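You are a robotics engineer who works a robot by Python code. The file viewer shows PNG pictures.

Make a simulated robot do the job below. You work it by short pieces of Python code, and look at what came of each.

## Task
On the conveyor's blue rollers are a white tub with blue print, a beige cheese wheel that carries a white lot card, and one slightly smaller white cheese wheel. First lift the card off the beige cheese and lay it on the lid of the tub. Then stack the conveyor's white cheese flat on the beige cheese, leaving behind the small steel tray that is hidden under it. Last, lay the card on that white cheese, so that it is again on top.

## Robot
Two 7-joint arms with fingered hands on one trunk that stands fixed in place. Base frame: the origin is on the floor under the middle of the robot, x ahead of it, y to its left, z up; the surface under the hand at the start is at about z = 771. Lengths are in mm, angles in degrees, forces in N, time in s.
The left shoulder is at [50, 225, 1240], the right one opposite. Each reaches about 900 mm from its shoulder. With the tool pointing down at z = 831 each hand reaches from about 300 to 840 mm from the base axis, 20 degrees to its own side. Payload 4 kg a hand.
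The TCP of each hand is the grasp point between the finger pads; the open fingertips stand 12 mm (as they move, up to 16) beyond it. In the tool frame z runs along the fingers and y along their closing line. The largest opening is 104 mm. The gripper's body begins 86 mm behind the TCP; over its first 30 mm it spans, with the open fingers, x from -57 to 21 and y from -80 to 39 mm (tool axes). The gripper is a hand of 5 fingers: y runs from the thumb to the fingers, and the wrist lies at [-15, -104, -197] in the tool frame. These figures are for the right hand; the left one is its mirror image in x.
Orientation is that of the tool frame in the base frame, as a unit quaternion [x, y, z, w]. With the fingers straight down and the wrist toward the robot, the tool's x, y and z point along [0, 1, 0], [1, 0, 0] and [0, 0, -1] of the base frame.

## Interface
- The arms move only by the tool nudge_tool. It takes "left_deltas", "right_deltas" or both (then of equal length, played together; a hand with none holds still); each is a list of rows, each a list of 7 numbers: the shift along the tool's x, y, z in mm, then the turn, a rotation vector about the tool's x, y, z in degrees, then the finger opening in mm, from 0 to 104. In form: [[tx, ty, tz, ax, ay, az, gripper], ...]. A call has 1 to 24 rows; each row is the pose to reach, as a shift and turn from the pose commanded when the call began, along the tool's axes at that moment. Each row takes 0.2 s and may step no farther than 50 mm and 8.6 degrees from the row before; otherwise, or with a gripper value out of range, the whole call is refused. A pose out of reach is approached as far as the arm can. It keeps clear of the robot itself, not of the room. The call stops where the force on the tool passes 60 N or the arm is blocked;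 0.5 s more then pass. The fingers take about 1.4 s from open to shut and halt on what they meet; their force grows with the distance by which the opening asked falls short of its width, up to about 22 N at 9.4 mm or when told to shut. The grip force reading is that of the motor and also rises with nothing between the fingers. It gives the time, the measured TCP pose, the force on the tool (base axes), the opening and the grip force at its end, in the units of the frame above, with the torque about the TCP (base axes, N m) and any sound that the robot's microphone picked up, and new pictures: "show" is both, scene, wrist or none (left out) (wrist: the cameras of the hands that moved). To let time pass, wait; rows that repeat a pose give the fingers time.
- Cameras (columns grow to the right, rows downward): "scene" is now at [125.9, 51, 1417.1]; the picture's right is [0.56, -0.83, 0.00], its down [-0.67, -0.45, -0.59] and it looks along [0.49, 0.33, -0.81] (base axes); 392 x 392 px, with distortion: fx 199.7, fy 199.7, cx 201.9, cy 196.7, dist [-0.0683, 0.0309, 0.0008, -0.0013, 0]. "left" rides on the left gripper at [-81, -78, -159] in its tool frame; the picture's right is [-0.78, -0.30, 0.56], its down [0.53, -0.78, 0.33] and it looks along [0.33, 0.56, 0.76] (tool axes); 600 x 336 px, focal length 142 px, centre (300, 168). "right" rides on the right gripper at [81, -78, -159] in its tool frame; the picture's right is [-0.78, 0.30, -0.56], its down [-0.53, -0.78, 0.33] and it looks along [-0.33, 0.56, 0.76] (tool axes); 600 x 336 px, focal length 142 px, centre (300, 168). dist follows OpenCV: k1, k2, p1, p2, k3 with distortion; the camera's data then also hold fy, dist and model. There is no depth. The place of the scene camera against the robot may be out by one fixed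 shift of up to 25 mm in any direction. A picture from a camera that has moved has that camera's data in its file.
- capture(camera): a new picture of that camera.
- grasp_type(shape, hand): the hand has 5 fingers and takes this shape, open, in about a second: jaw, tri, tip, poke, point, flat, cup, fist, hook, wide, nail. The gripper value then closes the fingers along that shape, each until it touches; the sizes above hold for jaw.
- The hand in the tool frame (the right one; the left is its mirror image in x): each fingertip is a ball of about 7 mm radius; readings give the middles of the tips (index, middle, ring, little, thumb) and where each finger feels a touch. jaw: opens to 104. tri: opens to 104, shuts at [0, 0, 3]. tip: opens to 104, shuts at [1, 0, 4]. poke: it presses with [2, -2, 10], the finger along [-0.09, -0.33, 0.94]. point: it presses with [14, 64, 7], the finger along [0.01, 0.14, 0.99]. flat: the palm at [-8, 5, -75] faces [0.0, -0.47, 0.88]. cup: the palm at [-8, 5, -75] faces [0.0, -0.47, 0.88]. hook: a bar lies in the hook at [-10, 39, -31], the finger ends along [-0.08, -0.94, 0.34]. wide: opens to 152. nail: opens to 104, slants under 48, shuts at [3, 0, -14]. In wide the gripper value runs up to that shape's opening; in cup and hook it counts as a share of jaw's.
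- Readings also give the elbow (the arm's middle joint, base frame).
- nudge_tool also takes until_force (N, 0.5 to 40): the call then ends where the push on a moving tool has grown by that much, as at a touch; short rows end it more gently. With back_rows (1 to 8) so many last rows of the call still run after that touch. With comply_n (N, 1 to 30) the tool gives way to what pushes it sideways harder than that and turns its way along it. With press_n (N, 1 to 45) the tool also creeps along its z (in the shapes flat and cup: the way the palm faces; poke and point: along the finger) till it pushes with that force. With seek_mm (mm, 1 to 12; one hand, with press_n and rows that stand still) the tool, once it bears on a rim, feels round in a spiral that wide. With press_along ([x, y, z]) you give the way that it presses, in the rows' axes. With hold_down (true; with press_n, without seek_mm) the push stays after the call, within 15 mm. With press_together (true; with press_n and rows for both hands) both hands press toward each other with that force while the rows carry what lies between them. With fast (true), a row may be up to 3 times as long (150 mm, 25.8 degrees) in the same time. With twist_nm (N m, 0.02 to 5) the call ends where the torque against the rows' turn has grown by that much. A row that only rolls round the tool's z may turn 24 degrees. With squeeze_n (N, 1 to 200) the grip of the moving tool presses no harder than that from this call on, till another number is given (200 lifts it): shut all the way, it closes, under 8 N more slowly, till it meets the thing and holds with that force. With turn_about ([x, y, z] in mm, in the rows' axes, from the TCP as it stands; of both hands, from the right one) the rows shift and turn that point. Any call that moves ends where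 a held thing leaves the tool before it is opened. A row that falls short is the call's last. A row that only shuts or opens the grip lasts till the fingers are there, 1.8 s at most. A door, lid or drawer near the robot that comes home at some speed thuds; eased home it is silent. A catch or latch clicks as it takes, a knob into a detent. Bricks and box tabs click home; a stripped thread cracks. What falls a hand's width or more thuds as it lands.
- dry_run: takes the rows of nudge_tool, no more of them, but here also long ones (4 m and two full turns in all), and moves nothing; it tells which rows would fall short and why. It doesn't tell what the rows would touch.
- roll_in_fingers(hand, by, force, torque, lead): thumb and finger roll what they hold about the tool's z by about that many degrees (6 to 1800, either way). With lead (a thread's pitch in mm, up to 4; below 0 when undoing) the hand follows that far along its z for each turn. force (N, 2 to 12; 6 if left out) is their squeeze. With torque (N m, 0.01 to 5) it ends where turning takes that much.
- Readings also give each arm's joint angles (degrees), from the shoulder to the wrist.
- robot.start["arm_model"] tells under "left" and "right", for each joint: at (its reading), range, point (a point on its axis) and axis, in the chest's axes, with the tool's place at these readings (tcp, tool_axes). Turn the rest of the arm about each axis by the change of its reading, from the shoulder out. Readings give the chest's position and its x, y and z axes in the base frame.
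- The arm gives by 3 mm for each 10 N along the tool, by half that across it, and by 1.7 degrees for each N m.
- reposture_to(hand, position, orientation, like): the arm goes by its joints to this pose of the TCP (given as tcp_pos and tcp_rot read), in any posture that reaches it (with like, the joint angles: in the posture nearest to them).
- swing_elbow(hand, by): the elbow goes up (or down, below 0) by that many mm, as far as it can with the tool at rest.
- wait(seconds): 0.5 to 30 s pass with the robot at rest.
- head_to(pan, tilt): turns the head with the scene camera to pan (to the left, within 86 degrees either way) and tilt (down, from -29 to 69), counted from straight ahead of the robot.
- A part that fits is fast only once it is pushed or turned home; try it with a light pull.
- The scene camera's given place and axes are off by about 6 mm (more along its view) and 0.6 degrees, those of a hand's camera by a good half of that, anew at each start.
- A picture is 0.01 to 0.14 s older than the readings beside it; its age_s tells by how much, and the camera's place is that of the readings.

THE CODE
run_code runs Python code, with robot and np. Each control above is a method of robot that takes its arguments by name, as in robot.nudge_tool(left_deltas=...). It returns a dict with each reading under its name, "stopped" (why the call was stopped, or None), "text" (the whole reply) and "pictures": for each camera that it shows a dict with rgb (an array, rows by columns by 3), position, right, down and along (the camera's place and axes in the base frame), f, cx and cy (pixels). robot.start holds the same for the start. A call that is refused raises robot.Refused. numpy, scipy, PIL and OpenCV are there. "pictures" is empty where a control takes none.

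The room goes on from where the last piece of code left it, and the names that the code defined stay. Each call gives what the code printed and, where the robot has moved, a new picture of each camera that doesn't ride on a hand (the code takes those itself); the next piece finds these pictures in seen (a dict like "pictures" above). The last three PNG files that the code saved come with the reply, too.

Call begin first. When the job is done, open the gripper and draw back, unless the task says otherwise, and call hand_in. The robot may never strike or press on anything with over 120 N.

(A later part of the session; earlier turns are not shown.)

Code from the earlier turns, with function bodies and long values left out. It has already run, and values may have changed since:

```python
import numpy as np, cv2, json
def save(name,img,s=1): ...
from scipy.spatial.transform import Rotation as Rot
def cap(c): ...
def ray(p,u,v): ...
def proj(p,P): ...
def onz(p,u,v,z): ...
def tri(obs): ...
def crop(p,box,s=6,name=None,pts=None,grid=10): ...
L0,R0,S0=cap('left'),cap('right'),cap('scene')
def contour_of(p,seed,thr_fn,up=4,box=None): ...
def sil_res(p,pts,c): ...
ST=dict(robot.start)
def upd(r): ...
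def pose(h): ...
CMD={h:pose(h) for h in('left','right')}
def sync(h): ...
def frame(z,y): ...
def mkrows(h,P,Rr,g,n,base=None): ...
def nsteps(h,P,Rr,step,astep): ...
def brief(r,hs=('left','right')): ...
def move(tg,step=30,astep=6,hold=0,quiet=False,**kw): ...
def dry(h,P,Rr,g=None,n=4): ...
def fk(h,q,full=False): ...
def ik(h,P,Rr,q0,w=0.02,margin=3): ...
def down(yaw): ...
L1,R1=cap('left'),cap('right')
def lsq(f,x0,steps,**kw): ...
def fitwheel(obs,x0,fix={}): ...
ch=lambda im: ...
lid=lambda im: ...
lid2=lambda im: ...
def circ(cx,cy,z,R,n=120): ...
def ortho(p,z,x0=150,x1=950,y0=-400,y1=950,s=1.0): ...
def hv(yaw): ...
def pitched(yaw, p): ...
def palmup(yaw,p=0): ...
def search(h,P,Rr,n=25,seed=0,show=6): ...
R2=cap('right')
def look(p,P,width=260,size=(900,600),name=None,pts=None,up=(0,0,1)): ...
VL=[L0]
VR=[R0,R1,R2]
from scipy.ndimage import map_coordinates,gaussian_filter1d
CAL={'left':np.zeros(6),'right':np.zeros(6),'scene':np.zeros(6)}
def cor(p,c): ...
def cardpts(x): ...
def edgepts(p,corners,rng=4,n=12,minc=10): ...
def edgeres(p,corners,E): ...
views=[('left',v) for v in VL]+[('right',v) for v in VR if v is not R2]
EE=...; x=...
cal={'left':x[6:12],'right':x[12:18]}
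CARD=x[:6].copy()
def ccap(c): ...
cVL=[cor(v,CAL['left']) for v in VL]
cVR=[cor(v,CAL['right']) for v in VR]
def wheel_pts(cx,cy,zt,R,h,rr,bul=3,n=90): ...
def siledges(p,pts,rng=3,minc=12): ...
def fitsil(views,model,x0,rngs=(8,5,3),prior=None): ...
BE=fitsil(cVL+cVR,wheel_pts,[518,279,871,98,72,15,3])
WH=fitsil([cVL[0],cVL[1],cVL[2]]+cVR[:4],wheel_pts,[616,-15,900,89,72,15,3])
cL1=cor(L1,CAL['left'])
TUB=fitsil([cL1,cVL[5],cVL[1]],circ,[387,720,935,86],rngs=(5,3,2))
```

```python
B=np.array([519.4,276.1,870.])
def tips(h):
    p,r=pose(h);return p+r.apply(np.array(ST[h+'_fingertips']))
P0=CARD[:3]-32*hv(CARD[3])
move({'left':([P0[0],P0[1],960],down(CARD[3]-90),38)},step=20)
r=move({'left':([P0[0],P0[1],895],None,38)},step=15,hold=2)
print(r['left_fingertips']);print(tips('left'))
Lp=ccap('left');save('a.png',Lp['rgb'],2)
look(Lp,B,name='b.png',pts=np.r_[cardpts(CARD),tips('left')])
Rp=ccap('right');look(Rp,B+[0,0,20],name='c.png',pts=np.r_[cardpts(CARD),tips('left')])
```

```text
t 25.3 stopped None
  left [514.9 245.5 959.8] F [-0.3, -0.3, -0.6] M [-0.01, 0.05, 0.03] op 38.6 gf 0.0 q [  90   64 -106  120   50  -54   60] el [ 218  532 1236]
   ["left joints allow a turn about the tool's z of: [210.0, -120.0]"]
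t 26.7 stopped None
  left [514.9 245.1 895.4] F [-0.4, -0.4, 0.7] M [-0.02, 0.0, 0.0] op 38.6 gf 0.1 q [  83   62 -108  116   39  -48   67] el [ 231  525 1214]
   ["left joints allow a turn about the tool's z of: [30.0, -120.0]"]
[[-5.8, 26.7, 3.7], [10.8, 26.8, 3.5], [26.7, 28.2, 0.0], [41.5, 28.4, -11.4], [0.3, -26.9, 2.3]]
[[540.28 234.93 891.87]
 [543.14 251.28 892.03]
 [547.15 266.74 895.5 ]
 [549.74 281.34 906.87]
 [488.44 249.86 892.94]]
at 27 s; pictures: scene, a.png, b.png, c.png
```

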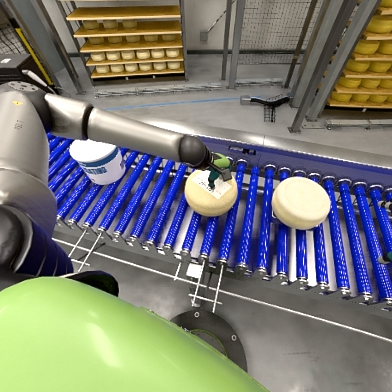

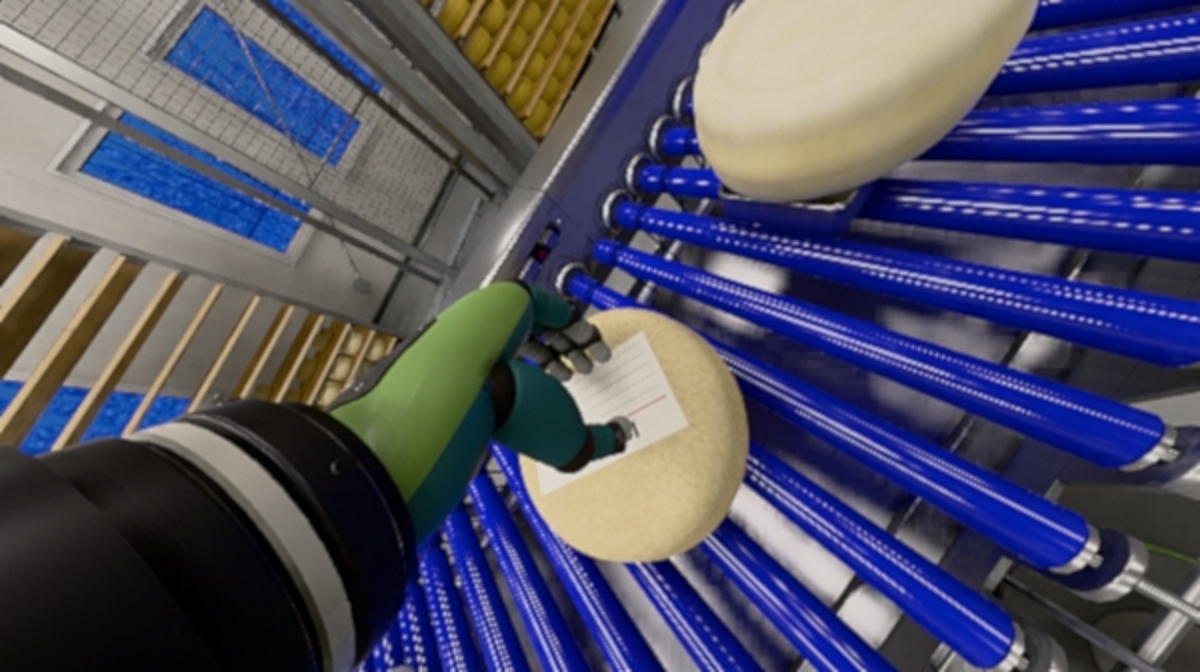

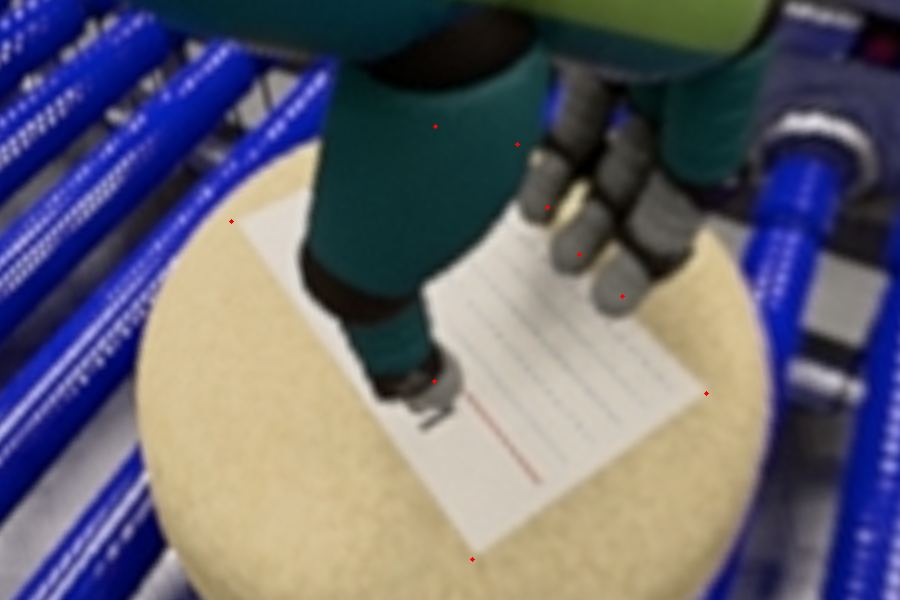

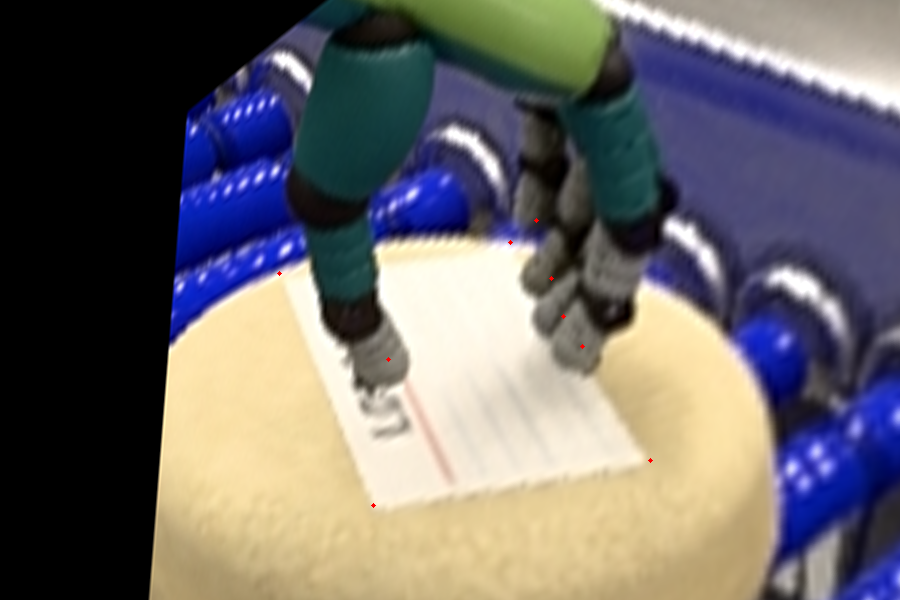

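```python
TILT=Rot.from_rotvec(np.radians([-1.3,0,0]))
move({'left':([P0[0],P0[1],888],down(CARD[3]-90)*TILT,38)},step=5,quiet=True)
r=move({'left':([P0[0],P0[1],874],None,38)},step=1,until_force=2.5)
print(r['text']);print(tips('left'))
```

```text
t 30.0 stopped stopped in row 10 (left hand): the force on the tool changed by as much as was asked; the commanded pose now lies on the row's line, as far along as the tool got
  left [513.9 245.1 883.2] F [0.2, 0.1, 1.5] M [-0.04, 0.07, 0.0] op 36.0 gf 0.2 q [  81   62 -108  115   35  -47   69] el [ 229  524 1206]
   ["left joints allow a turn about the tool's z of: [30.0, -120.0]", "stopped in row 10 (left hand): the force on the tool changed by as much as was asked; the commanded pose now lies on the row's line, as far along as the tool got"]
t: 30.0
left_tcp_pos: [513.9, 245.1, 883.2]
left_tcp_rot: [0.764, 0.645, 0.007, 0.01]
left_wrist_force: [0.2, 0.1, 1.5]
left_moment: [-0.04, 0.07, 0.0]
left_opening: 36.0
left_grasp_force: 0.2
left_shape: jaw
left_fingertips: [[-5.8, 26.7, 3.7], [10.8, 26.8, 3.5], [26.7, 28.2, 0.0], [41.5, 28.4, -11.4], [0.4, -27.0, 3.7]]
left_touch: [-, -, -, -, [-4.3, -30.3, 11.9]]
left_joint angles: [80.6, 61.7, -108.2, 115.2, 35.3, -47.2, 69.1]
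left_elbow: [228.8, 524.4, 1205.5]
right_tcp_pos: [478.8, -170.8, 1049.6]
right_tcp_rot: [0.561, 0.799, 0.176, 0.125]
right_wrist_force: [-0.8, -0.3, 0.2]
right_moment: [0.01, 0.01, 0.0]
right_opening: 103.7
right_grasp_force: 0.1
right_shape: jaw
right_fingertips: [[5.5, 58.3, 2.8], [-11.0, 59.5, 4.0], [-27.8, 59.5, -0.7], [-43.1, 56.5, -18.8], [0.1, -59.2, 2.4]]
right_joint angles: [64.8, 69.3, -75.2, 139.5, 23.3, -55.3, 66.9]
right_elbow: [181.8, -542.6, 1183.8]
left joints allow a turn about the tool's z of: [30.0, -120.0]
chest position: [-0.8, 0.3, 1240.0]
chest axes: [[1.0, 0.0, 0.0001], [0.0, 1.0, 0.0], [-0.0001, 0.0, 1.0]]
head pan, tilt: [33.9, 53.9]
stopped in row 10 (left hand): the force on the tool changed by as much as was asked; the commanded pose now lies on the row's line, as far along as the tool got
[[539.33 234.88 880.16]
 [542.21 251.23 880.33]
 [546.17 266.69 883.83]
 [548.58 281.32 895.2 ]
 [487.44 250.   878.84]]
at 30 s; pictures: scene
```

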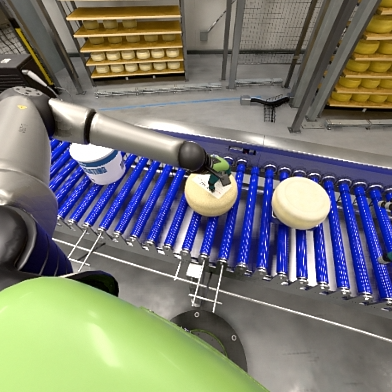

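```python
r=move({'left':(None,down(CARD[3]-90),38)},hold=4,press_n=4)
print(r.get('left_touch'),r['left_fingertips'])
```

```text
t 31.1 stopped None
  left [514.9 244.  881.8] F [-0.7, -0.3, 4.0] M [-0.02, -0.08, 0.0] op 38.9 gf 0.0 q [  81   61 -108  114   37  -48   68] el [ 234  524 1204]
   ["left joints allow a turn about the tool's z of: [30.0, -130.0]"]
[[-10.2, 26.7, 11.9], [7.6, 23.3, 12.4], None, None, [-4.9, -31.2, 11.9]] [[-5.8, 26.7, 3.7], [10.8, 26.8, 3.5], [26.7, 28.2, 0.0], [41.5, 28.4, -11.4], [-0.4, -27.4, 2.8]]
at 31 s; pictures: scene
```

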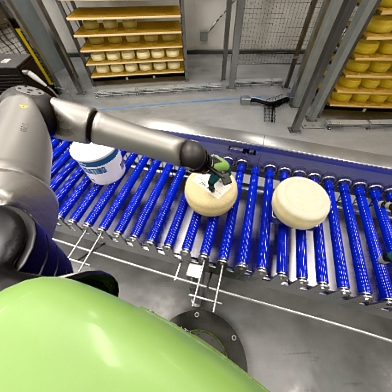

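```python
P1=B+(58-32)*hv(145);Y0=CARD[3]-90;Y1=55
def drag(s):
    P=P0+(P1-P0)*s;P[2]=CMD['left'][0][2]
    return move({'left':(P,down(Y0+(Y1-Y0)*s),38)},step=3,astep=3,press_n=4)
r=drag(.25);print(r.get('left_touch'))
def expcard(s):
    x=CARD.copy();x[3]=CARD[3]+(Y1-Y0)*s;x[:2]=(P0+(P1-P0)*s+32*hv(x[3]))[:2];return x
Lp=ccap('left');look(Lp,B,name='a.png',pts=np.r_[cardpts(expcard(.25)),circ(*BE[:2],850,97,40)])
Rp=ccap('right');look(Rp,B,name='b.png',pts=np.r_[cardpts(expcard(.25)),circ(*BE[:2],850,97,40)]);
```

```text
t 32.8 stopped None
  left [509.3 256.6 881. ] F [-1.1, -0.8, 2.9] M [-0.04, 0.06, -0.02] op 38.8 gf 0.0 q [  78   60 -105  117   33  -61   84] el [ 236  518 1192]
   ["left joints allow a turn about the tool's z of: [40.0, -110.0]"]
[[-9.8, 27.1, 11.3], None, None, None, [-3.6, -31.5, 11.6]]
at 33 s; pictures: scene, a.png, b.png
```

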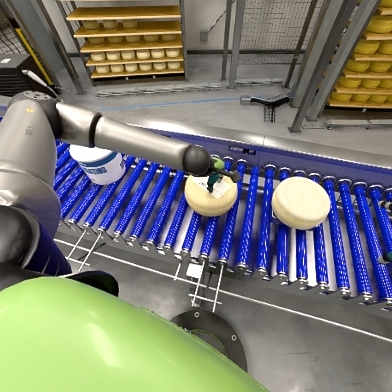

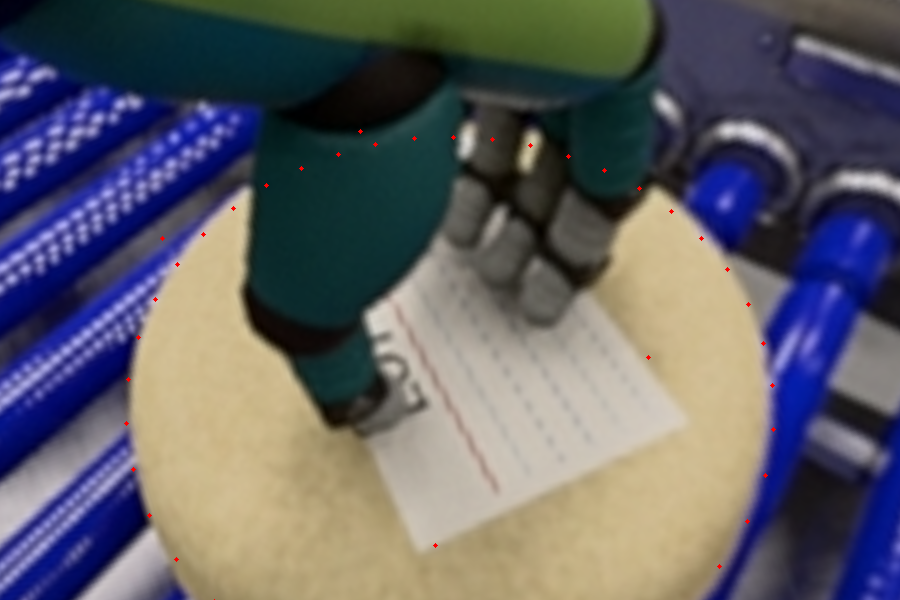

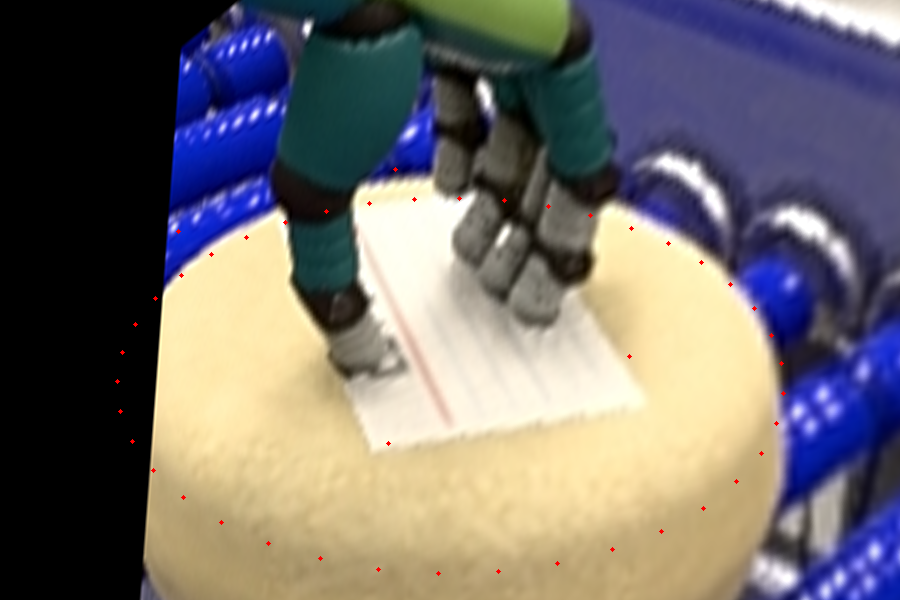

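```python
def fitcard(views,x0,free=(0,1,3),rngs=(7,4,2.5),minc=8):
    x0=np.array(x0,float);free=list(free)
    for rng in rngs:
        EE=[edgepts(v,cardpts(x0),rng,n=16,minc=minc) for v in views]
        def full(x):
            y=x0.copy();y[free]=x;return y
        r=lsq(lambda x:np.concatenate([edgeres(v,cardpts(full(x)),E) for v,E in zip(views,EE)]),x0[free],.02,loss='cauchy',f_scale=.4);x0=full(r.x)
    print('card',x0,'res',round(float(np.median(abs(r.fun))),2),[len(E) for E in EE]);return x0
c1=fitcard([Lp,Rp],CARD)
look(Lp,B,name='a.png',pts=np.r_[cardpts(c1),cardpts(CARD)]);
print(ST['left_tcp_rot'])
```

```text
card [518.72 277.55 870.11  80.78 128.08  76.85] res 0.4 [27, 33]
[0.664, 0.748, 0.003, -0.001]
at 33 s; pictures: a.png
```

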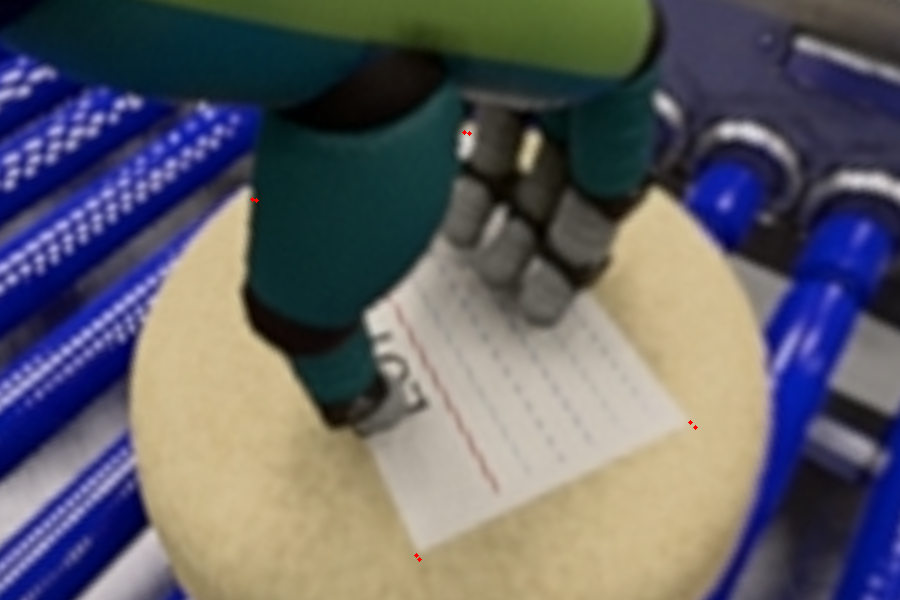

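```python
r=move({'left':(None,None,38)},hold=4,press_n=8);print(r.get('left_touch'))
for i in range(3):
    r=move({'left':(CMD['left'][0]+3*hv(10),None,38)},step=1,press_n=8);print(r.get('left_touch'))
Lp=ccap('left');Rp=ccap('right');c1=fitcard([Lp,Rp],c1)
look(Lp,B,name='a.png',pts=np.r_[cardpts(c1),cardpts(CARD)]);
```

```text
t 34.1 stopped None
  left [509.3 256.9 880.7] F [-1.0, -0.9, 7.7] M [-0.07, 0.03, -0.05] op 38.8 gf 0.1 q [  78   60 -105  117   33  -61   84] el [ 236  520 1192]
   ["left joints allow a turn about the tool's z of: [40.0, -110.0]"]
[[-10.0, 26.7, 12.0], None, None, None, [-3.8, -31.1, 12.3]]
t 35.4 stopped None
  left [512.7 257.6 880.5] F [-0.6, -0.2, 6.9] M [-0.05, 0.08, 0.01] op 38.2 gf 0.0 q [  78   60 -105  116   33  -61   84] el [ 236  519 1198]
   ["left joints allow a turn about the tool's z of: [40.0, -110.0]"]
[[-9.9, 24.1, 11.8], [6.6, 24.9, 12.0], None, None, [-4.5, -29.7, 12.9]]
t 36.3 stopped None
  left [516.4 256.9 880.4] F [-2.3, 0.5, 9.9] M [-0.04, -0.01, 0.0] op 38.7 gf 0.0 q [  78   60 -105  116   33  -61   84] el [ 238  516 1194]
   ["left joints allow a turn about the tool's z of: [40.0, -110.0]"]
[[-10.2, 27.5, 12.1], None, None, None, [-4.0, -32.1, 11.6]]
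t 37.4 stopped None
  left [517.9 258.9 881.6] F [-1.4, 0.7, 8.3] M [-0.06, -0.16, -0.03] op 37.7 gf 0.1 q [  78   59 -104  115   34  -60   83] el [ 240  515 1194]
   ["left joints allow a turn about the tool's z of: [40.0, -110.0]"]
[[-10.0, 28.7, 12.6], None, None, None, [-3.5, -30.0, 12.2]]
card [520.27 278.21 870.11  80.89 128.08  76.85] res 0.45 [28, 46]
at 37 s; pictures: scene, a.png
```

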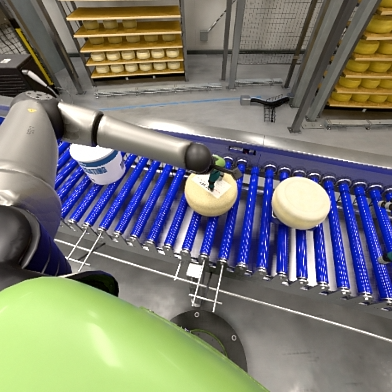

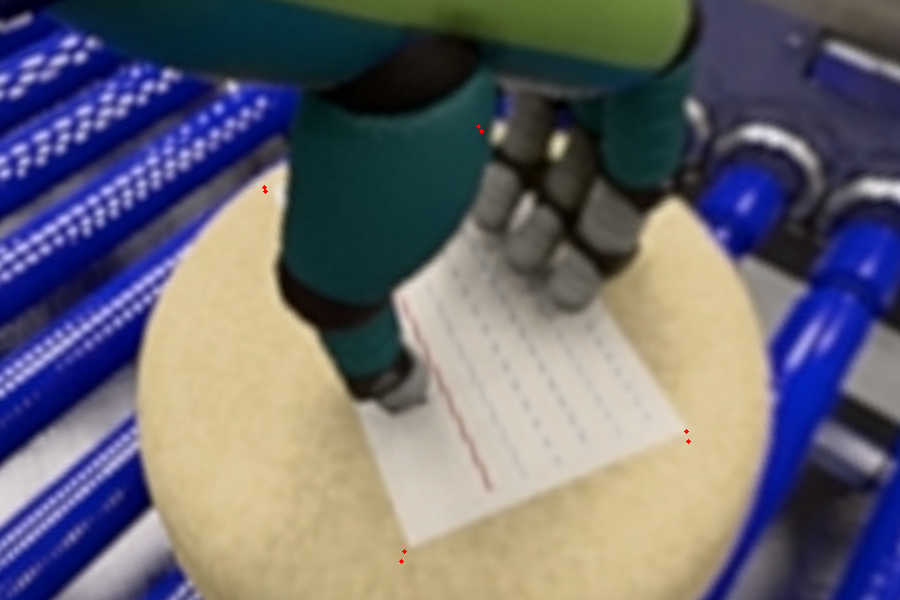

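```python
move({'left':(CMD['left'][0]+[0,0,20],None,38)},step=5,quiet=True)
move({'left':([470,330,1010],pitched(-20,80),38)},step=20)
r=upd(robot.grasp_type(shape='flat',hand='left'));print(r['text'])
Lp=ccap('left');Rp=ccap('right');c1=fitcard([Lp,Rp],c1)
save('a.png',Lp['rgb'],2);look(Rp,pose('left')[0]+[30,0,20],width=330,name='b.png',pts=tips('left'));
```

```text
OFF left 4.3 0.1
t 38.6 stopped None
  left [517.6 258.5 897.3] F [-0.1, 0.0, -0.5] M [0.0, -0.03, 0.0] op 36.5 gf 0.2 q [  79   60 -103  117   36  -62   82] el [ 235  518 1199]
   ["left joints allow a turn about the tool's z of: [40.0, -110.0]"]
t 40.7 stopped None
  left [ 471.1  328.6 1010.6] F [-0.6, -0.6, -1.2] M [-0.02, 0.02, 0.0] op 36.5 gf 0.1 q [ 89  89 -99 126  62 -38  30] el [  77  573 1234]
   ["left joints allow a turn about the tool's z of: [200.0, -130.0]"]
t: 41.6
left_tcp_pos: [471.0, 328.6, 1010.7]
left_tcp_rot: [0.815, 0.573, 0.052, 0.07]
left_wrist_force: [-0.8, -0.1, -0.2]
left_moment: [0.0, 0.0, 0.04]
left_opening: 0.0
left_grasp_force: 0.1
left_shape: flat
left_fingertips: [[-11.4, 94.9, -22.5], [11.0, 102.7, -15.4], [32.0, 94.7, -21.2], [54.8, 71.1, -30.7], [-45.6, 54.2, -45.6]]
left_joint angles: [88.9, 88.7, -99.3, 126.2, 62.1, -38.2, 29.8]
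left_elbow: [77.3, 572.3, 1237.6]
right_tcp_pos: [478.9, -170.7, 1049.5]
right_tcp_rot: [0.561, 0.799, 0.176, 0.125]
right_wrist_force: [-0.7, 0.1, -0.6]
right_moment: [-0.02, 0.0, 0.02]
right_opening: 103.7
right_grasp_force: 0.1
right_shape: jaw
right_fingertips: [[5.5, 58.3, 2.8], [-11.0, 59.5, 4.0], [-27.8, 59.5, -0.7], [-43.1, 56.5, -18.8], [0.1, -59.2, 2.4]]
right_joint angles: [64.8, 69.3, -75.2, 139.5, 23.3, -55.3, 66.9]
right_elbow: [179.1, -545.4, 1184.7]
chest position: [-0.7, 0.3, 1240.0]
chest axes: [[1.0, 0.0, 0.0], [0.0, 1.0, 0.0], [0.0, 0.0, 1.0]]
head pan, tilt: [33.9, 53.9]
card [520.31 277.57 870.11  80.55 128.08  76.85] res 0.3 [64, 61]
at 42 s; pictures: scene, a.png, b.png
```

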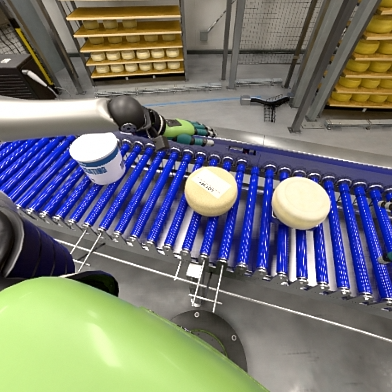

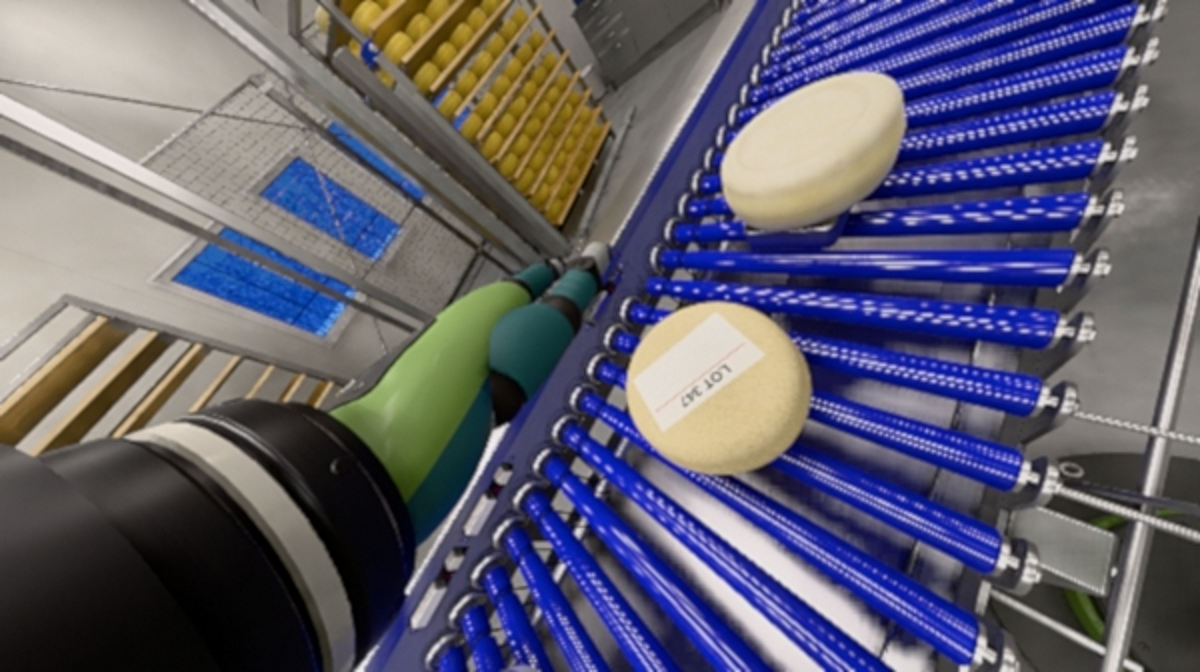

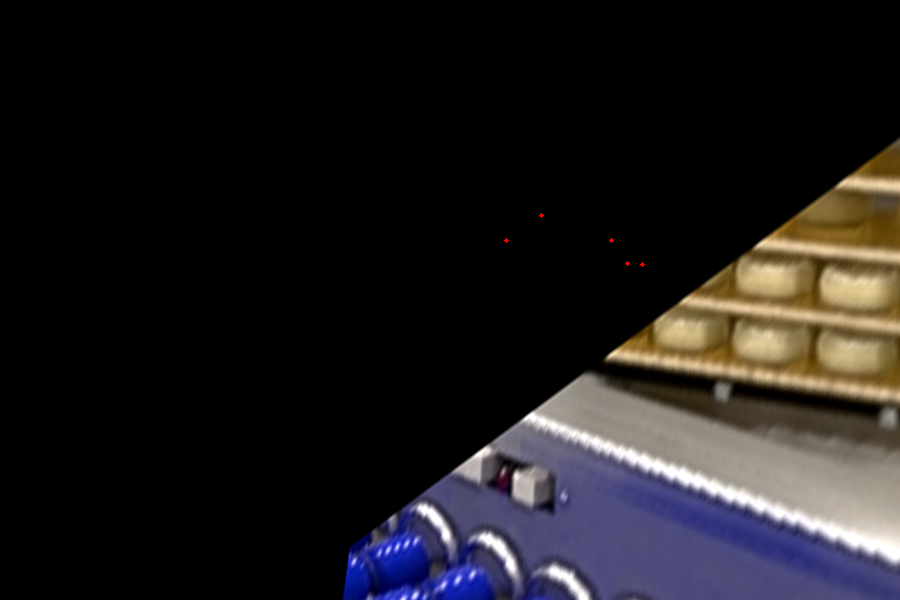

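```python
r=move({'right':([490,40,1000],pitched(40,50),20)},step=25)
Rp=ccap('right');save('a.png',Rp['rgb'],2);look(Rp,pose('left')[0]+[30,0,20],width=300,name='b.png',pts=tips('left'));
```

```text
t 43.9 stopped None
  right [490.9  40.2 999.6] F [0.1, 0.5, 0.8] M [0.01, 0.03, -0.03] op 20.0 gf 0.1 q [ 52  38 -80 125  -8 -46  70] el [ 278 -426 1068]
   ["right joints allow a turn about the tool's z of: [100.0, -190.0]"]
at 44 s; pictures: scene, a.png, b.png
```

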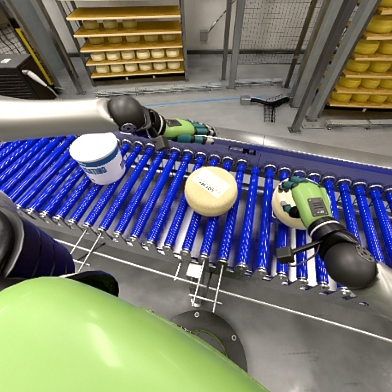

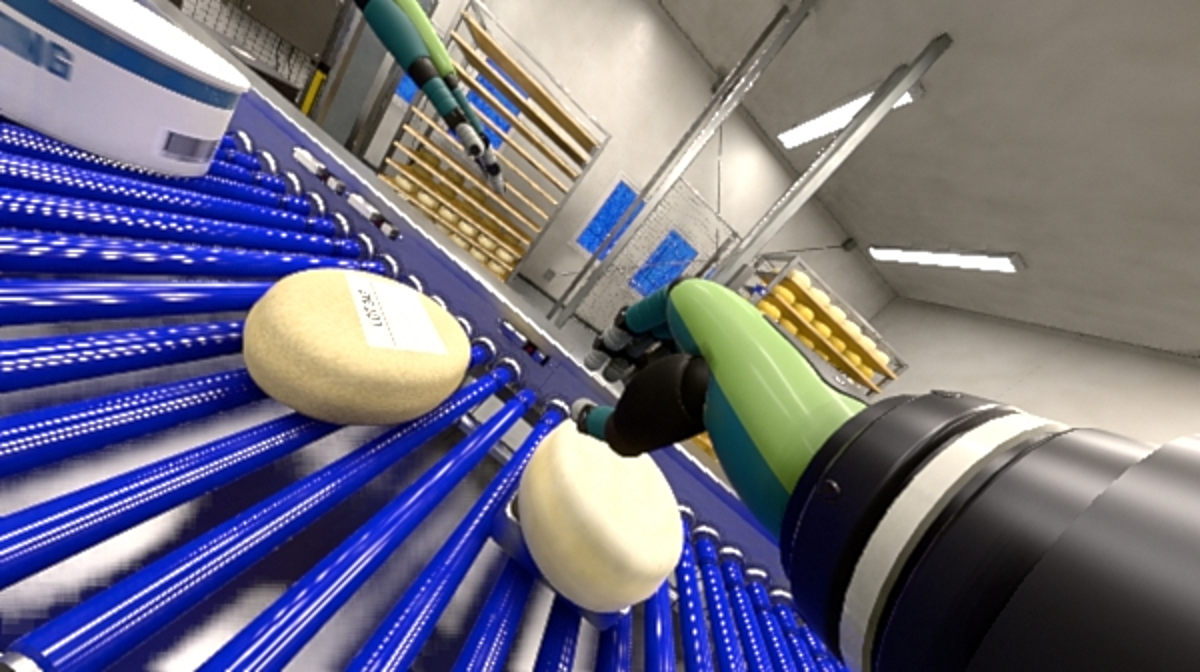

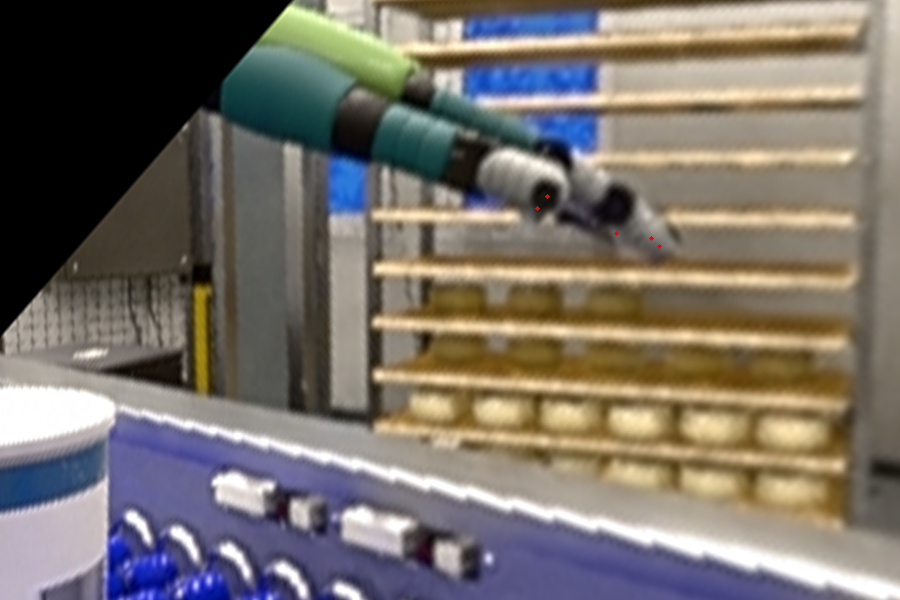

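```python
Rf=pitched(-30,80);mt=np.array(ST['left_fingertips'][1])
Q0=c1[:3]-22*hv(130)
def at(Q,z,R=None): 
    R=R or Rf
    return np.array([Q[0],Q[1],z])-R.apply(mt)
move({'left':(at(Q0,930),Rf,0)},step=20,quiet=True)
move({'left':(at(Q0,886),Rf,0)},step=10,quiet=True);print(tips('left'))
r=move({'left':(at(Q0,872),Rf,0)},step=1,until_force=2.5);print(r.get('left_touch'),r['left_fingertips'])
dn=list(map(float,Rf.inv().apply([0,0,-1])))
r=move({'left':(None,Rf,0)},hold=3,press_n=4,press_along=dn);print(r.get('left_touch'),r['left_fingertips'])
for i in range(2):
    r=move({'left':(CMD['left'][0]+5*hv(130),Rf,0)},step=1.5,press_n=4,press_along=dn);print(r.get('left_touch'),tips('left')[1])
Lp=ccap('left');Rp=ccap('right');c2=fitcard([Lp,Rp],c1)
look(Lp,B,name='a.png',pts=np.r_[cardpts(c1)]);look(Rp,B,name='b.png',pts=np.r_[cardpts(c1),tips('left')]);
```

```text
[[514.41 246.08 889.7 ]
 [535.66 260.69 885.28]
 [539.1  283.56 888.83]
 [529.77 314.63 897.25]
 [464.33 243.7  903.52]]
t 51.1 stopped None
  left [442.5 302.4 835. ] F [-0.1, 0.1, 2.9] M [-0.12, -0.22, 0.0] op 96.2 gf 0.0 q [  65   79 -106  116   18  -16   56] el [ 126  566 1198]
   ["left joints allow a turn about the tool's z of: [10.0, -150.0]"]
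[None, [10.5, 107.1, -15.4], None, None, None] [[-12.3, 95.7, -25.4], [11.0, 106.7, -20.9], [32.5, 98.0, -24.0], [54.7, 76.1, -36.3], [-39.5, 56.6, -46.3]]
t 52.4 stopped None
  left [442.6 302.  834.6] F [1.6, -1.6, 3.8] M [-0.11, -0.3, 0.05] op 96.2 gf 0.0 q [  64   79 -105  116   17  -15   57] el [ 128  566 1199]
   ["left joints allow a turn about the tool's z of: [10.0, -150.0]"]
[None, [10.4, 106.1, -16.3], None, None, None] [[-12.3, 95.7, -25.4], [11.0, 106.7, -20.9], [32.5, 98.0, -24.0], [54.7, 76.1, -36.3], [-39.5, 56.6, -46.3]]
t 53.7 stopped None
  left [439.7 304.8 835.3] F [0.7, -1.3, 4.3] M [-0.18, -0.4, -0.09] op 96.2 gf 0.1 q [  64   79 -106  116   18  -15   56] el [ 123  566 1200]
   ["left joints allow a turn about the tool's z of: [0.0, -150.0]"]
[None, [10.1, 106.3, -15.0], None, None, None] [533.87 262.93 873.96]
t 55.0 stopped None
  left [436.8 308.8 835.5] F [0.4, -1.6, 4.1] M [-0.12, -0.41, -0.06] op 96.2 gf 0.2 q [  66   80 -107  116   20  -14   54] el [ 119  566 1202]
   ["left joints allow a turn about the tool's z of: [0.0, -150.0]"]
[None, [11.0, 104.9, -14.4], None, None, None] [529.83 267.15 873.77]
card [516.35 284.79 870.11  80.21 128.08  76.85] res 0.11 [20, 44]
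at 55 s; pictures: scene, a.png, b.png
```

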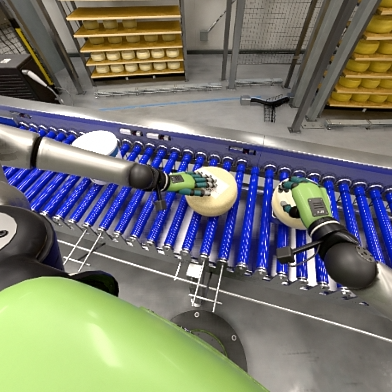

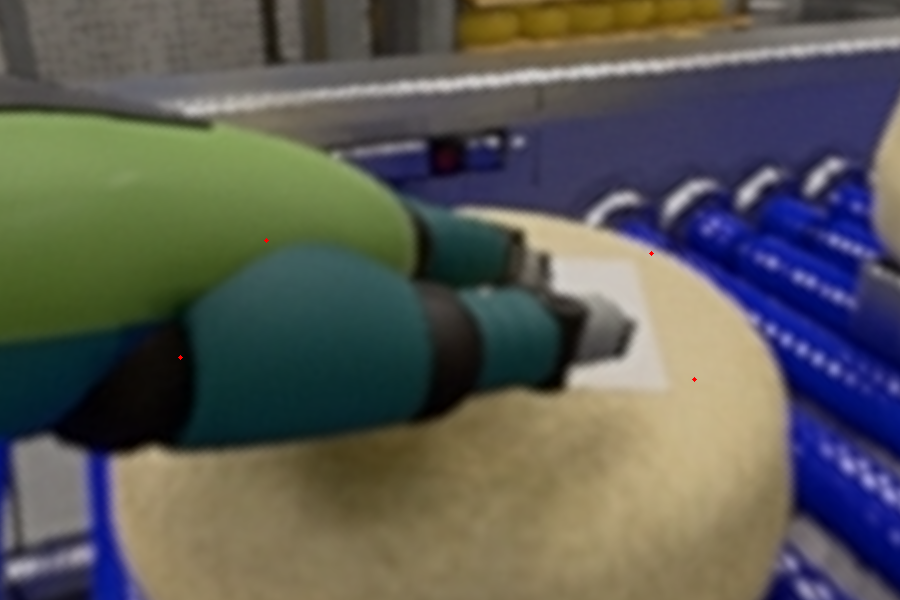

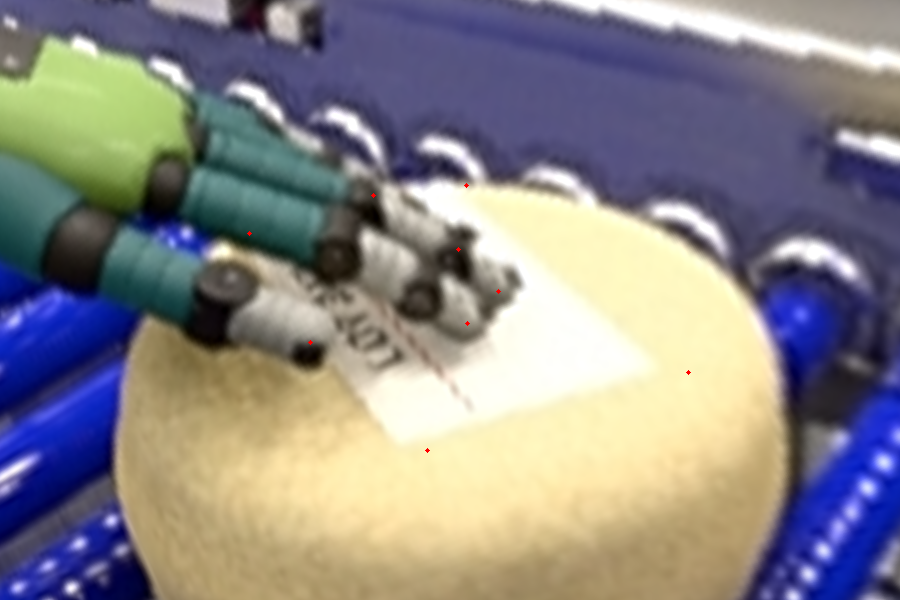

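```python
tgt=B+60*hv(125)
d=(tgt-c2[:3]);d[2]=0
r=move({'left':(CMD['left'][0]+d*.7,Rf,0)},step=2.5,press_n=4,press_along=dn);print(r.get('left_touch'),tips('left')[1])
Lp=ccap('left');Rp=ccap('right');g=c2.copy();g[:3]+=d*.7;c3=fitcard([Lp,Rp],g)
look(Lp,B,name='a.png',pts=np.r_[cardpts(c3)]);look(Rp,B,width=300,name='b.png',pts=np.r_[cardpts(c3),circ(*BE[:2],850,97,40)]);
```

```text
t 58.5 stopped None
  left [416.1 337.8 836.7] F [1.1, -1.6, 3.8] M [-0.16, -0.41, -0.07] op 96.2 gf 0.0 q [  65   85 -108  117   20  -11   51] el [  92  572 1214]
   ["left joints allow a turn about the tool's z of: [0.0, -150.0]"]
[None, [10.7, 105.2, -14.9], None, None, None] [509.28 296.66 874.23]
card [494.12 312.2  870.11  80.41 128.08  76.85] res 0.1 [20, 44]
at 59 s; pictures: scene, a.png, b.png
```

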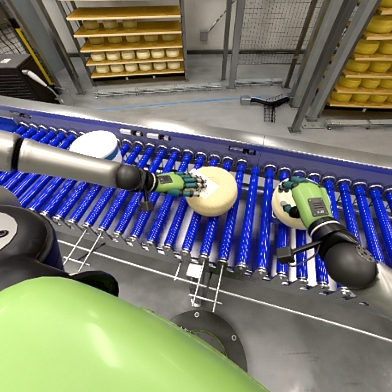

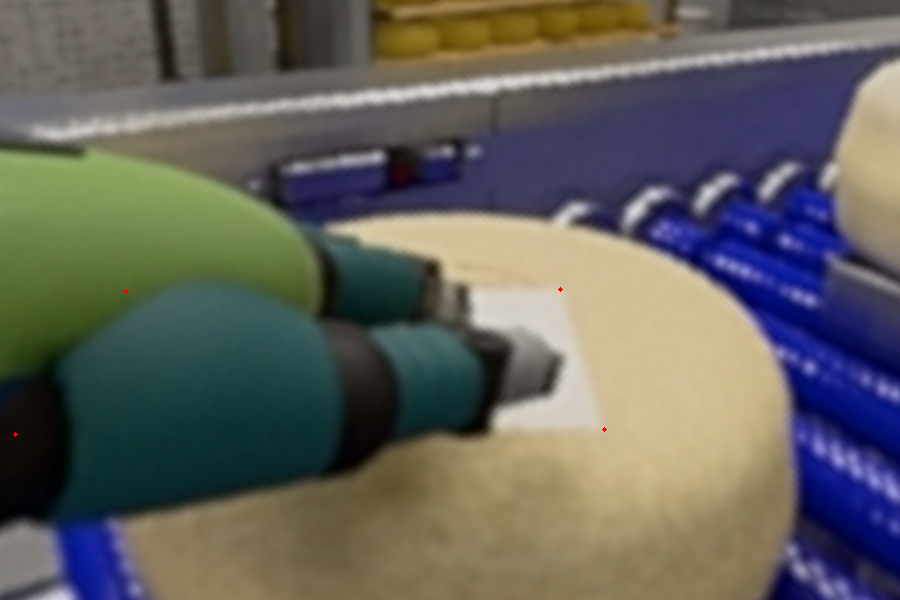

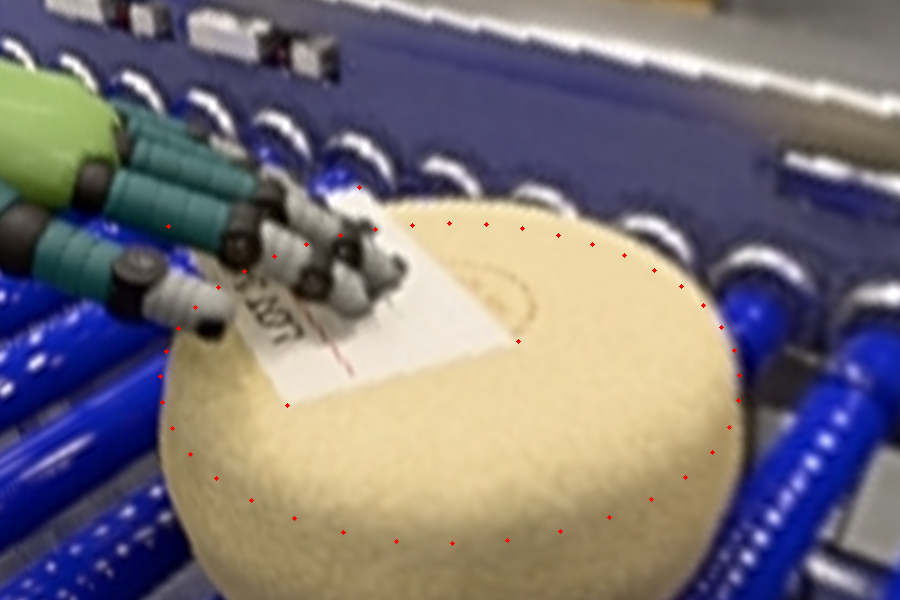

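```python
tgt=B+58*hv(124)
d=(tgt-c3[:3]);d[2]=0
r=move({'left':(CMD['left'][0]+d,Rf,0)},step=2.5,press_n=4,press_along=dn,quiet=True)
move({'left':(CMD['left'][0]+[0,0,12],Rf,0)},step=2,quiet=True);sync('left')
move({'left':(CMD['left'][0]+[-20,40,120],Rf,0)},step=15)
Lp=ccap('left');Rp=ccap('right');g=c3.copy();g[:3]+=d;c4=fitcard([Lp,Rp],g)
look(Lp,c4[:3],width=300,name='a.png',pts=np.r_[cardpts(c4)]);look(Rp,c4[:3],width=300,name='b.png',pts=np.r_[cardpts(c4)]);
for sh in('tip','tri','jaw'):
    r=upd(robot.grasp_type(shape=sh,hand='left'));print(sh,r['left_fingertips'])
    for g in (30,0):
        r=move({'left':(None,None,g)},quiet=True);print('  ',g,r['left_opening'],r['left_fingertips'])
```

```text
t 65.1 stopped None
  left [386.2 390.3 967.3] F [1.1, 0.3, 0.3] M [-0.02, -0.01, -0.03] op 96.2 gf 0.1 q [ 77 105 -98 126  94 -25 -18] el [ -19  568 1257]
   ["left joints allow a turn about the tool's z of: [190.0, 0.0]"]
card [484.54 326.3  870.11  79.16 128.08  76.85] res 0.3 [60, 62]
tip [[-0.2, 61.5, 1.6], [8.8, -2.6, -43.8], [25.9, -7.0, -49.2], [38.2, -8.5, -56.1], [-10.3, -51.6, 3.9]]
   30 25.5 [[0.2, 20.7, 4.8], [9.5, -4.3, -46.9], [25.0, -6.8, -54.7], [37.3, -8.6, -61.9], [0.4, -21.7, 3.4]]
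   0 0.0 [[-2.5, 4.3, 3.7], [9.0, -4.3, -47.2], [24.4, -7.1, -55.2], [36.0, -8.6, -62.3], [0.6, -7.3, 3.4]]
tri [[-5.8, 55.0, 4.2], [9.3, 50.2, 3.7], [24.4, -7.1, -55.2], [36.0, -8.6, -62.3], [0.4, -54.3, 3.0]]
   30 31.7 [[-8.8, 22.2, 4.1], [8.2, 22.7, 4.1], [24.4, -7.1, -55.2], [37.2, -7.9, -62.4], [0.3, -23.2, 1.9]]
   0 0.1 [[-9.2, 2.8, 4.5], [9.5, 2.5, 4.0], [25.0, -7.0, -54.5], [35.9, -7.9, -62.6], [0.3, -6.1, 1.7]]
jaw [[-7.4, 55.2, 4.2], [11.0, 53.8, 5.1], [27.6, 48.7, 1.6], [43.3, 46.6, -13.8], [-1.0, -51.9, 2.7]]
   30 28.0 [[-6.8, 19.6, 4.5], [11.4, 22.4, 3.2], [28.0, 22.5, -0.1], [42.8, 24.8, -11.7], [0.2, -19.1, 2.6]]
   0 0.2 [[-6.5, 3.2, 3.1], [10.9, 2.0, 2.2], [27.7, 3.0, 0.4], [42.1, 4.7, -11.7], [0.1, -3.9, 2.4]]
at 79 s; pictures: scene, a.png, b.png
```

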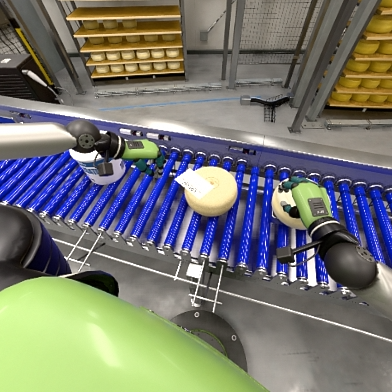

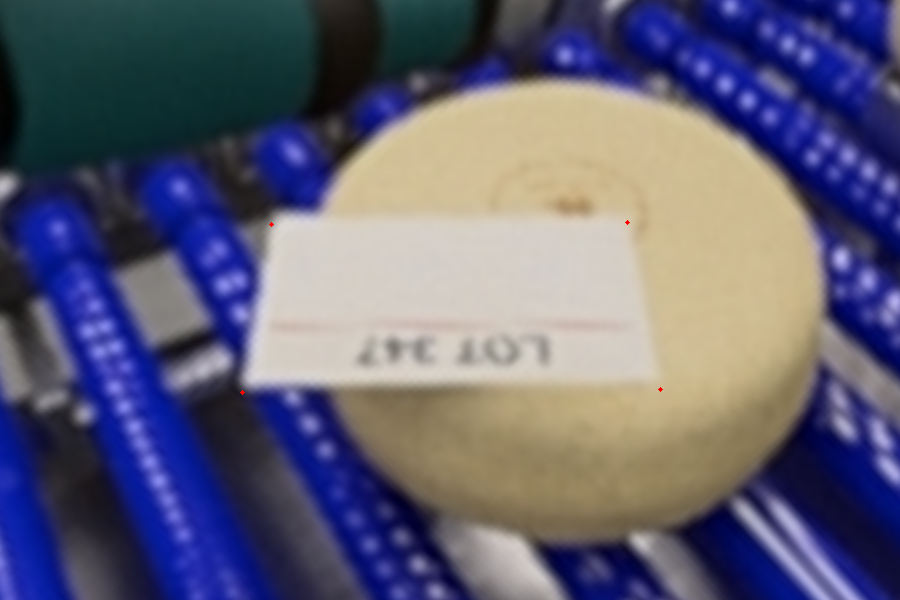

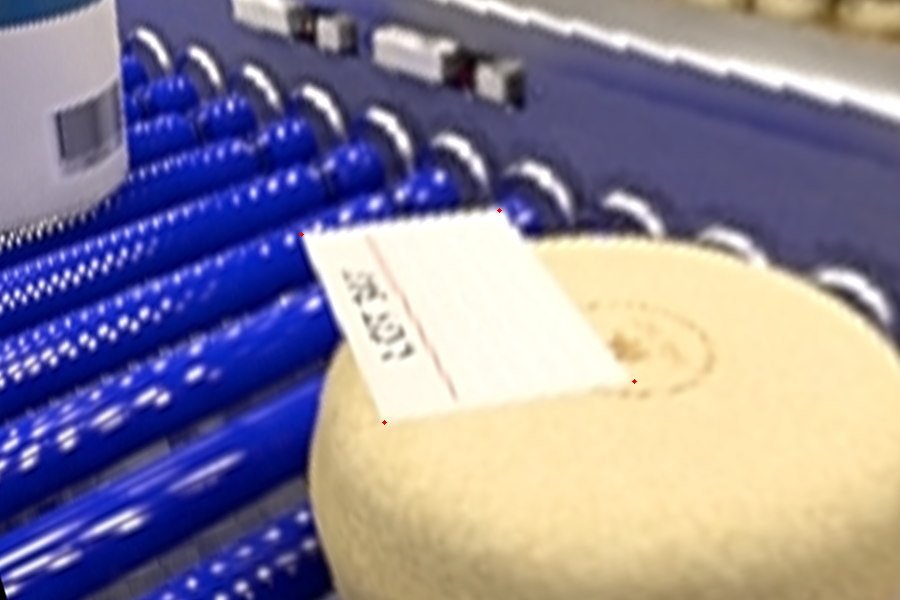

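```python
upd(robot.grasp_type(shape='tri',hand='left'))
move({'left':([440,410,1050],pitched(-45,74),30)},step=20)
Lp=ccap('left');c4=fitcard([Lp,Rp],c4)
def swept(h,qs):
    for q in qs:
        P,Rr,pts=fk(h,q,True);print(np.round(q).astype(int),'tcp',P.round(),'el',pts[3].round(),'wr',pts[5].round())
Ru=palmup(-45)
q,e=ik('left',np.array([440,410,1030]),Ru,[45,100,-90,120,-30,-20,-80]);print(q,e)
q2,e=ik('left',np.array([470,378,871]),Ru,q);print(q2,e)
swept('left',np.linspace(ST['left_joint angles'],q,6))
```

```text
t 81.5 stopped None
  left [ 439.9  408.1 1049.8] F [-0.3, 0.4, 0.6] M [-0.04, -0.01, 0.01] op 27.9 gf 0.1 q [ 87  99 -93 110 128 -44 -53] el [  15  574 1240]
   ["left joints allow a turn about the tool's z of: [150.0, -180.0]"]
card [484.28 327.32 870.11  79.46 128.08  76.85] res 0.19 [60, 63]
[ 50.6  104.63 -77.59 112.99 -28.16  31.03 -82.54] 0.007862182501444282
[  34.69   84.26  -78.09   99.15  -10.14   19.9  -110.57] 0.01853174844011105
[ 87  99 -93 110 128 -44 -53] tcp [ 438.  409. 1050.] el [  13.  574. 1241.] wr [ 339.  529. 1210.]
[ 80 100 -90 111  97 -29 -59] tcp [ 480.  505. 1028.] el [   7.  573. 1247.] wr [ 330.  532. 1192.]
[ 73 101 -87 111  66 -14 -65] tcp [ 512.  555. 1061.] el [   2.  572. 1256.] wr [ 321.  534. 1175.]
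[ 65 102 -84 112  34   1 -71] tcp [ 526.  533. 1099.] el [  -1.  571. 1265.] wr [ 311.  536. 1160.]
[ 58 104 -81 112   3  16 -77] tcp [ 505.  465. 1093.] el [  -2.  570. 1276.] wr [ 300.  538. 1147.]
[ 51 105 -78 113 -28  31 -83] tcp [ 440.  410. 1030.] el [  -2.  569. 1287.] wr [ 290.  539. 1135.]
at 81 s; pictures: scene
```

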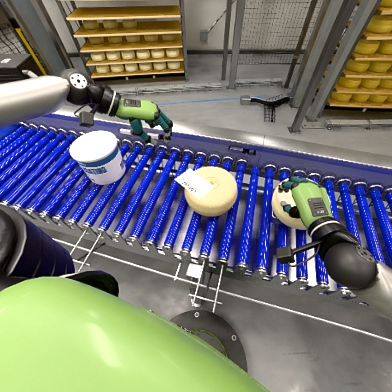

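```python
r=upd(robot.reposture_to(hand='left',position=[440,410,1030],orientation=list(map(float,Ru.as_quat())),like=list(map(float,q))));brief(r,['left']);sync('left')
cc=c4[:3];G=cc+hv(c4[3])*44+hv(c4[3]+90)*20;print('pinch',G,np.linalg.norm((G-B)[:2]))
def dryp(h,way,g=30,n=4):
    rows=[];p0,r0=CMD[h];pp,rp=p0,r0
    for P,Rr in way:
        P=np.array(P,float)
        for i in range(1,n+1):
            Pi=pp+(P-pp)*i/n;Ri=rp*Rot.from_rotvec((rp.inv()*Rr).as_rotvec()*i/n)
            rows.append(list(map(float,np.r_[r0.inv().apply(Pi-p0),np.degrees((r0.inv()*Ri).as_rotvec()),g])))
        pp,rp=P,Rr
    print(robot.dry_run(**{h+'_deltas':rows})['text'])
T=TUB[:3].copy()
dryp('left',[(G-40*hv(-45),Ru),(G,Ru),(G+[0,0,130],Ru),(T-100*hv(15)+[0,0,60],palmup(25)),(T-100*hv(15),palmup(25))])
```

```text
t 85.5 stopped None
  left [ 439.6  409.4 1029.8] F [0.5, 0.1, 0.0] M [-0.01, 0.02, -0.01] op 30.3 gf 0.0 q [ 48 105 -76 113 -27  31 -84] el [   1  568 1289]
pinch [472.67 374.24 870.11] 108.69672058804471
every row is in reach
left fingertips at the last pose, as now bent (base frame): [[291.0, 709.0, 908.0], [299.0, 693.0, 908.0], [252.0, 654.0, 937.0], [251.0, 641.0, 938.0], [294.0, 701.0, 953.0]]
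at 86 s; pictures: scene
```

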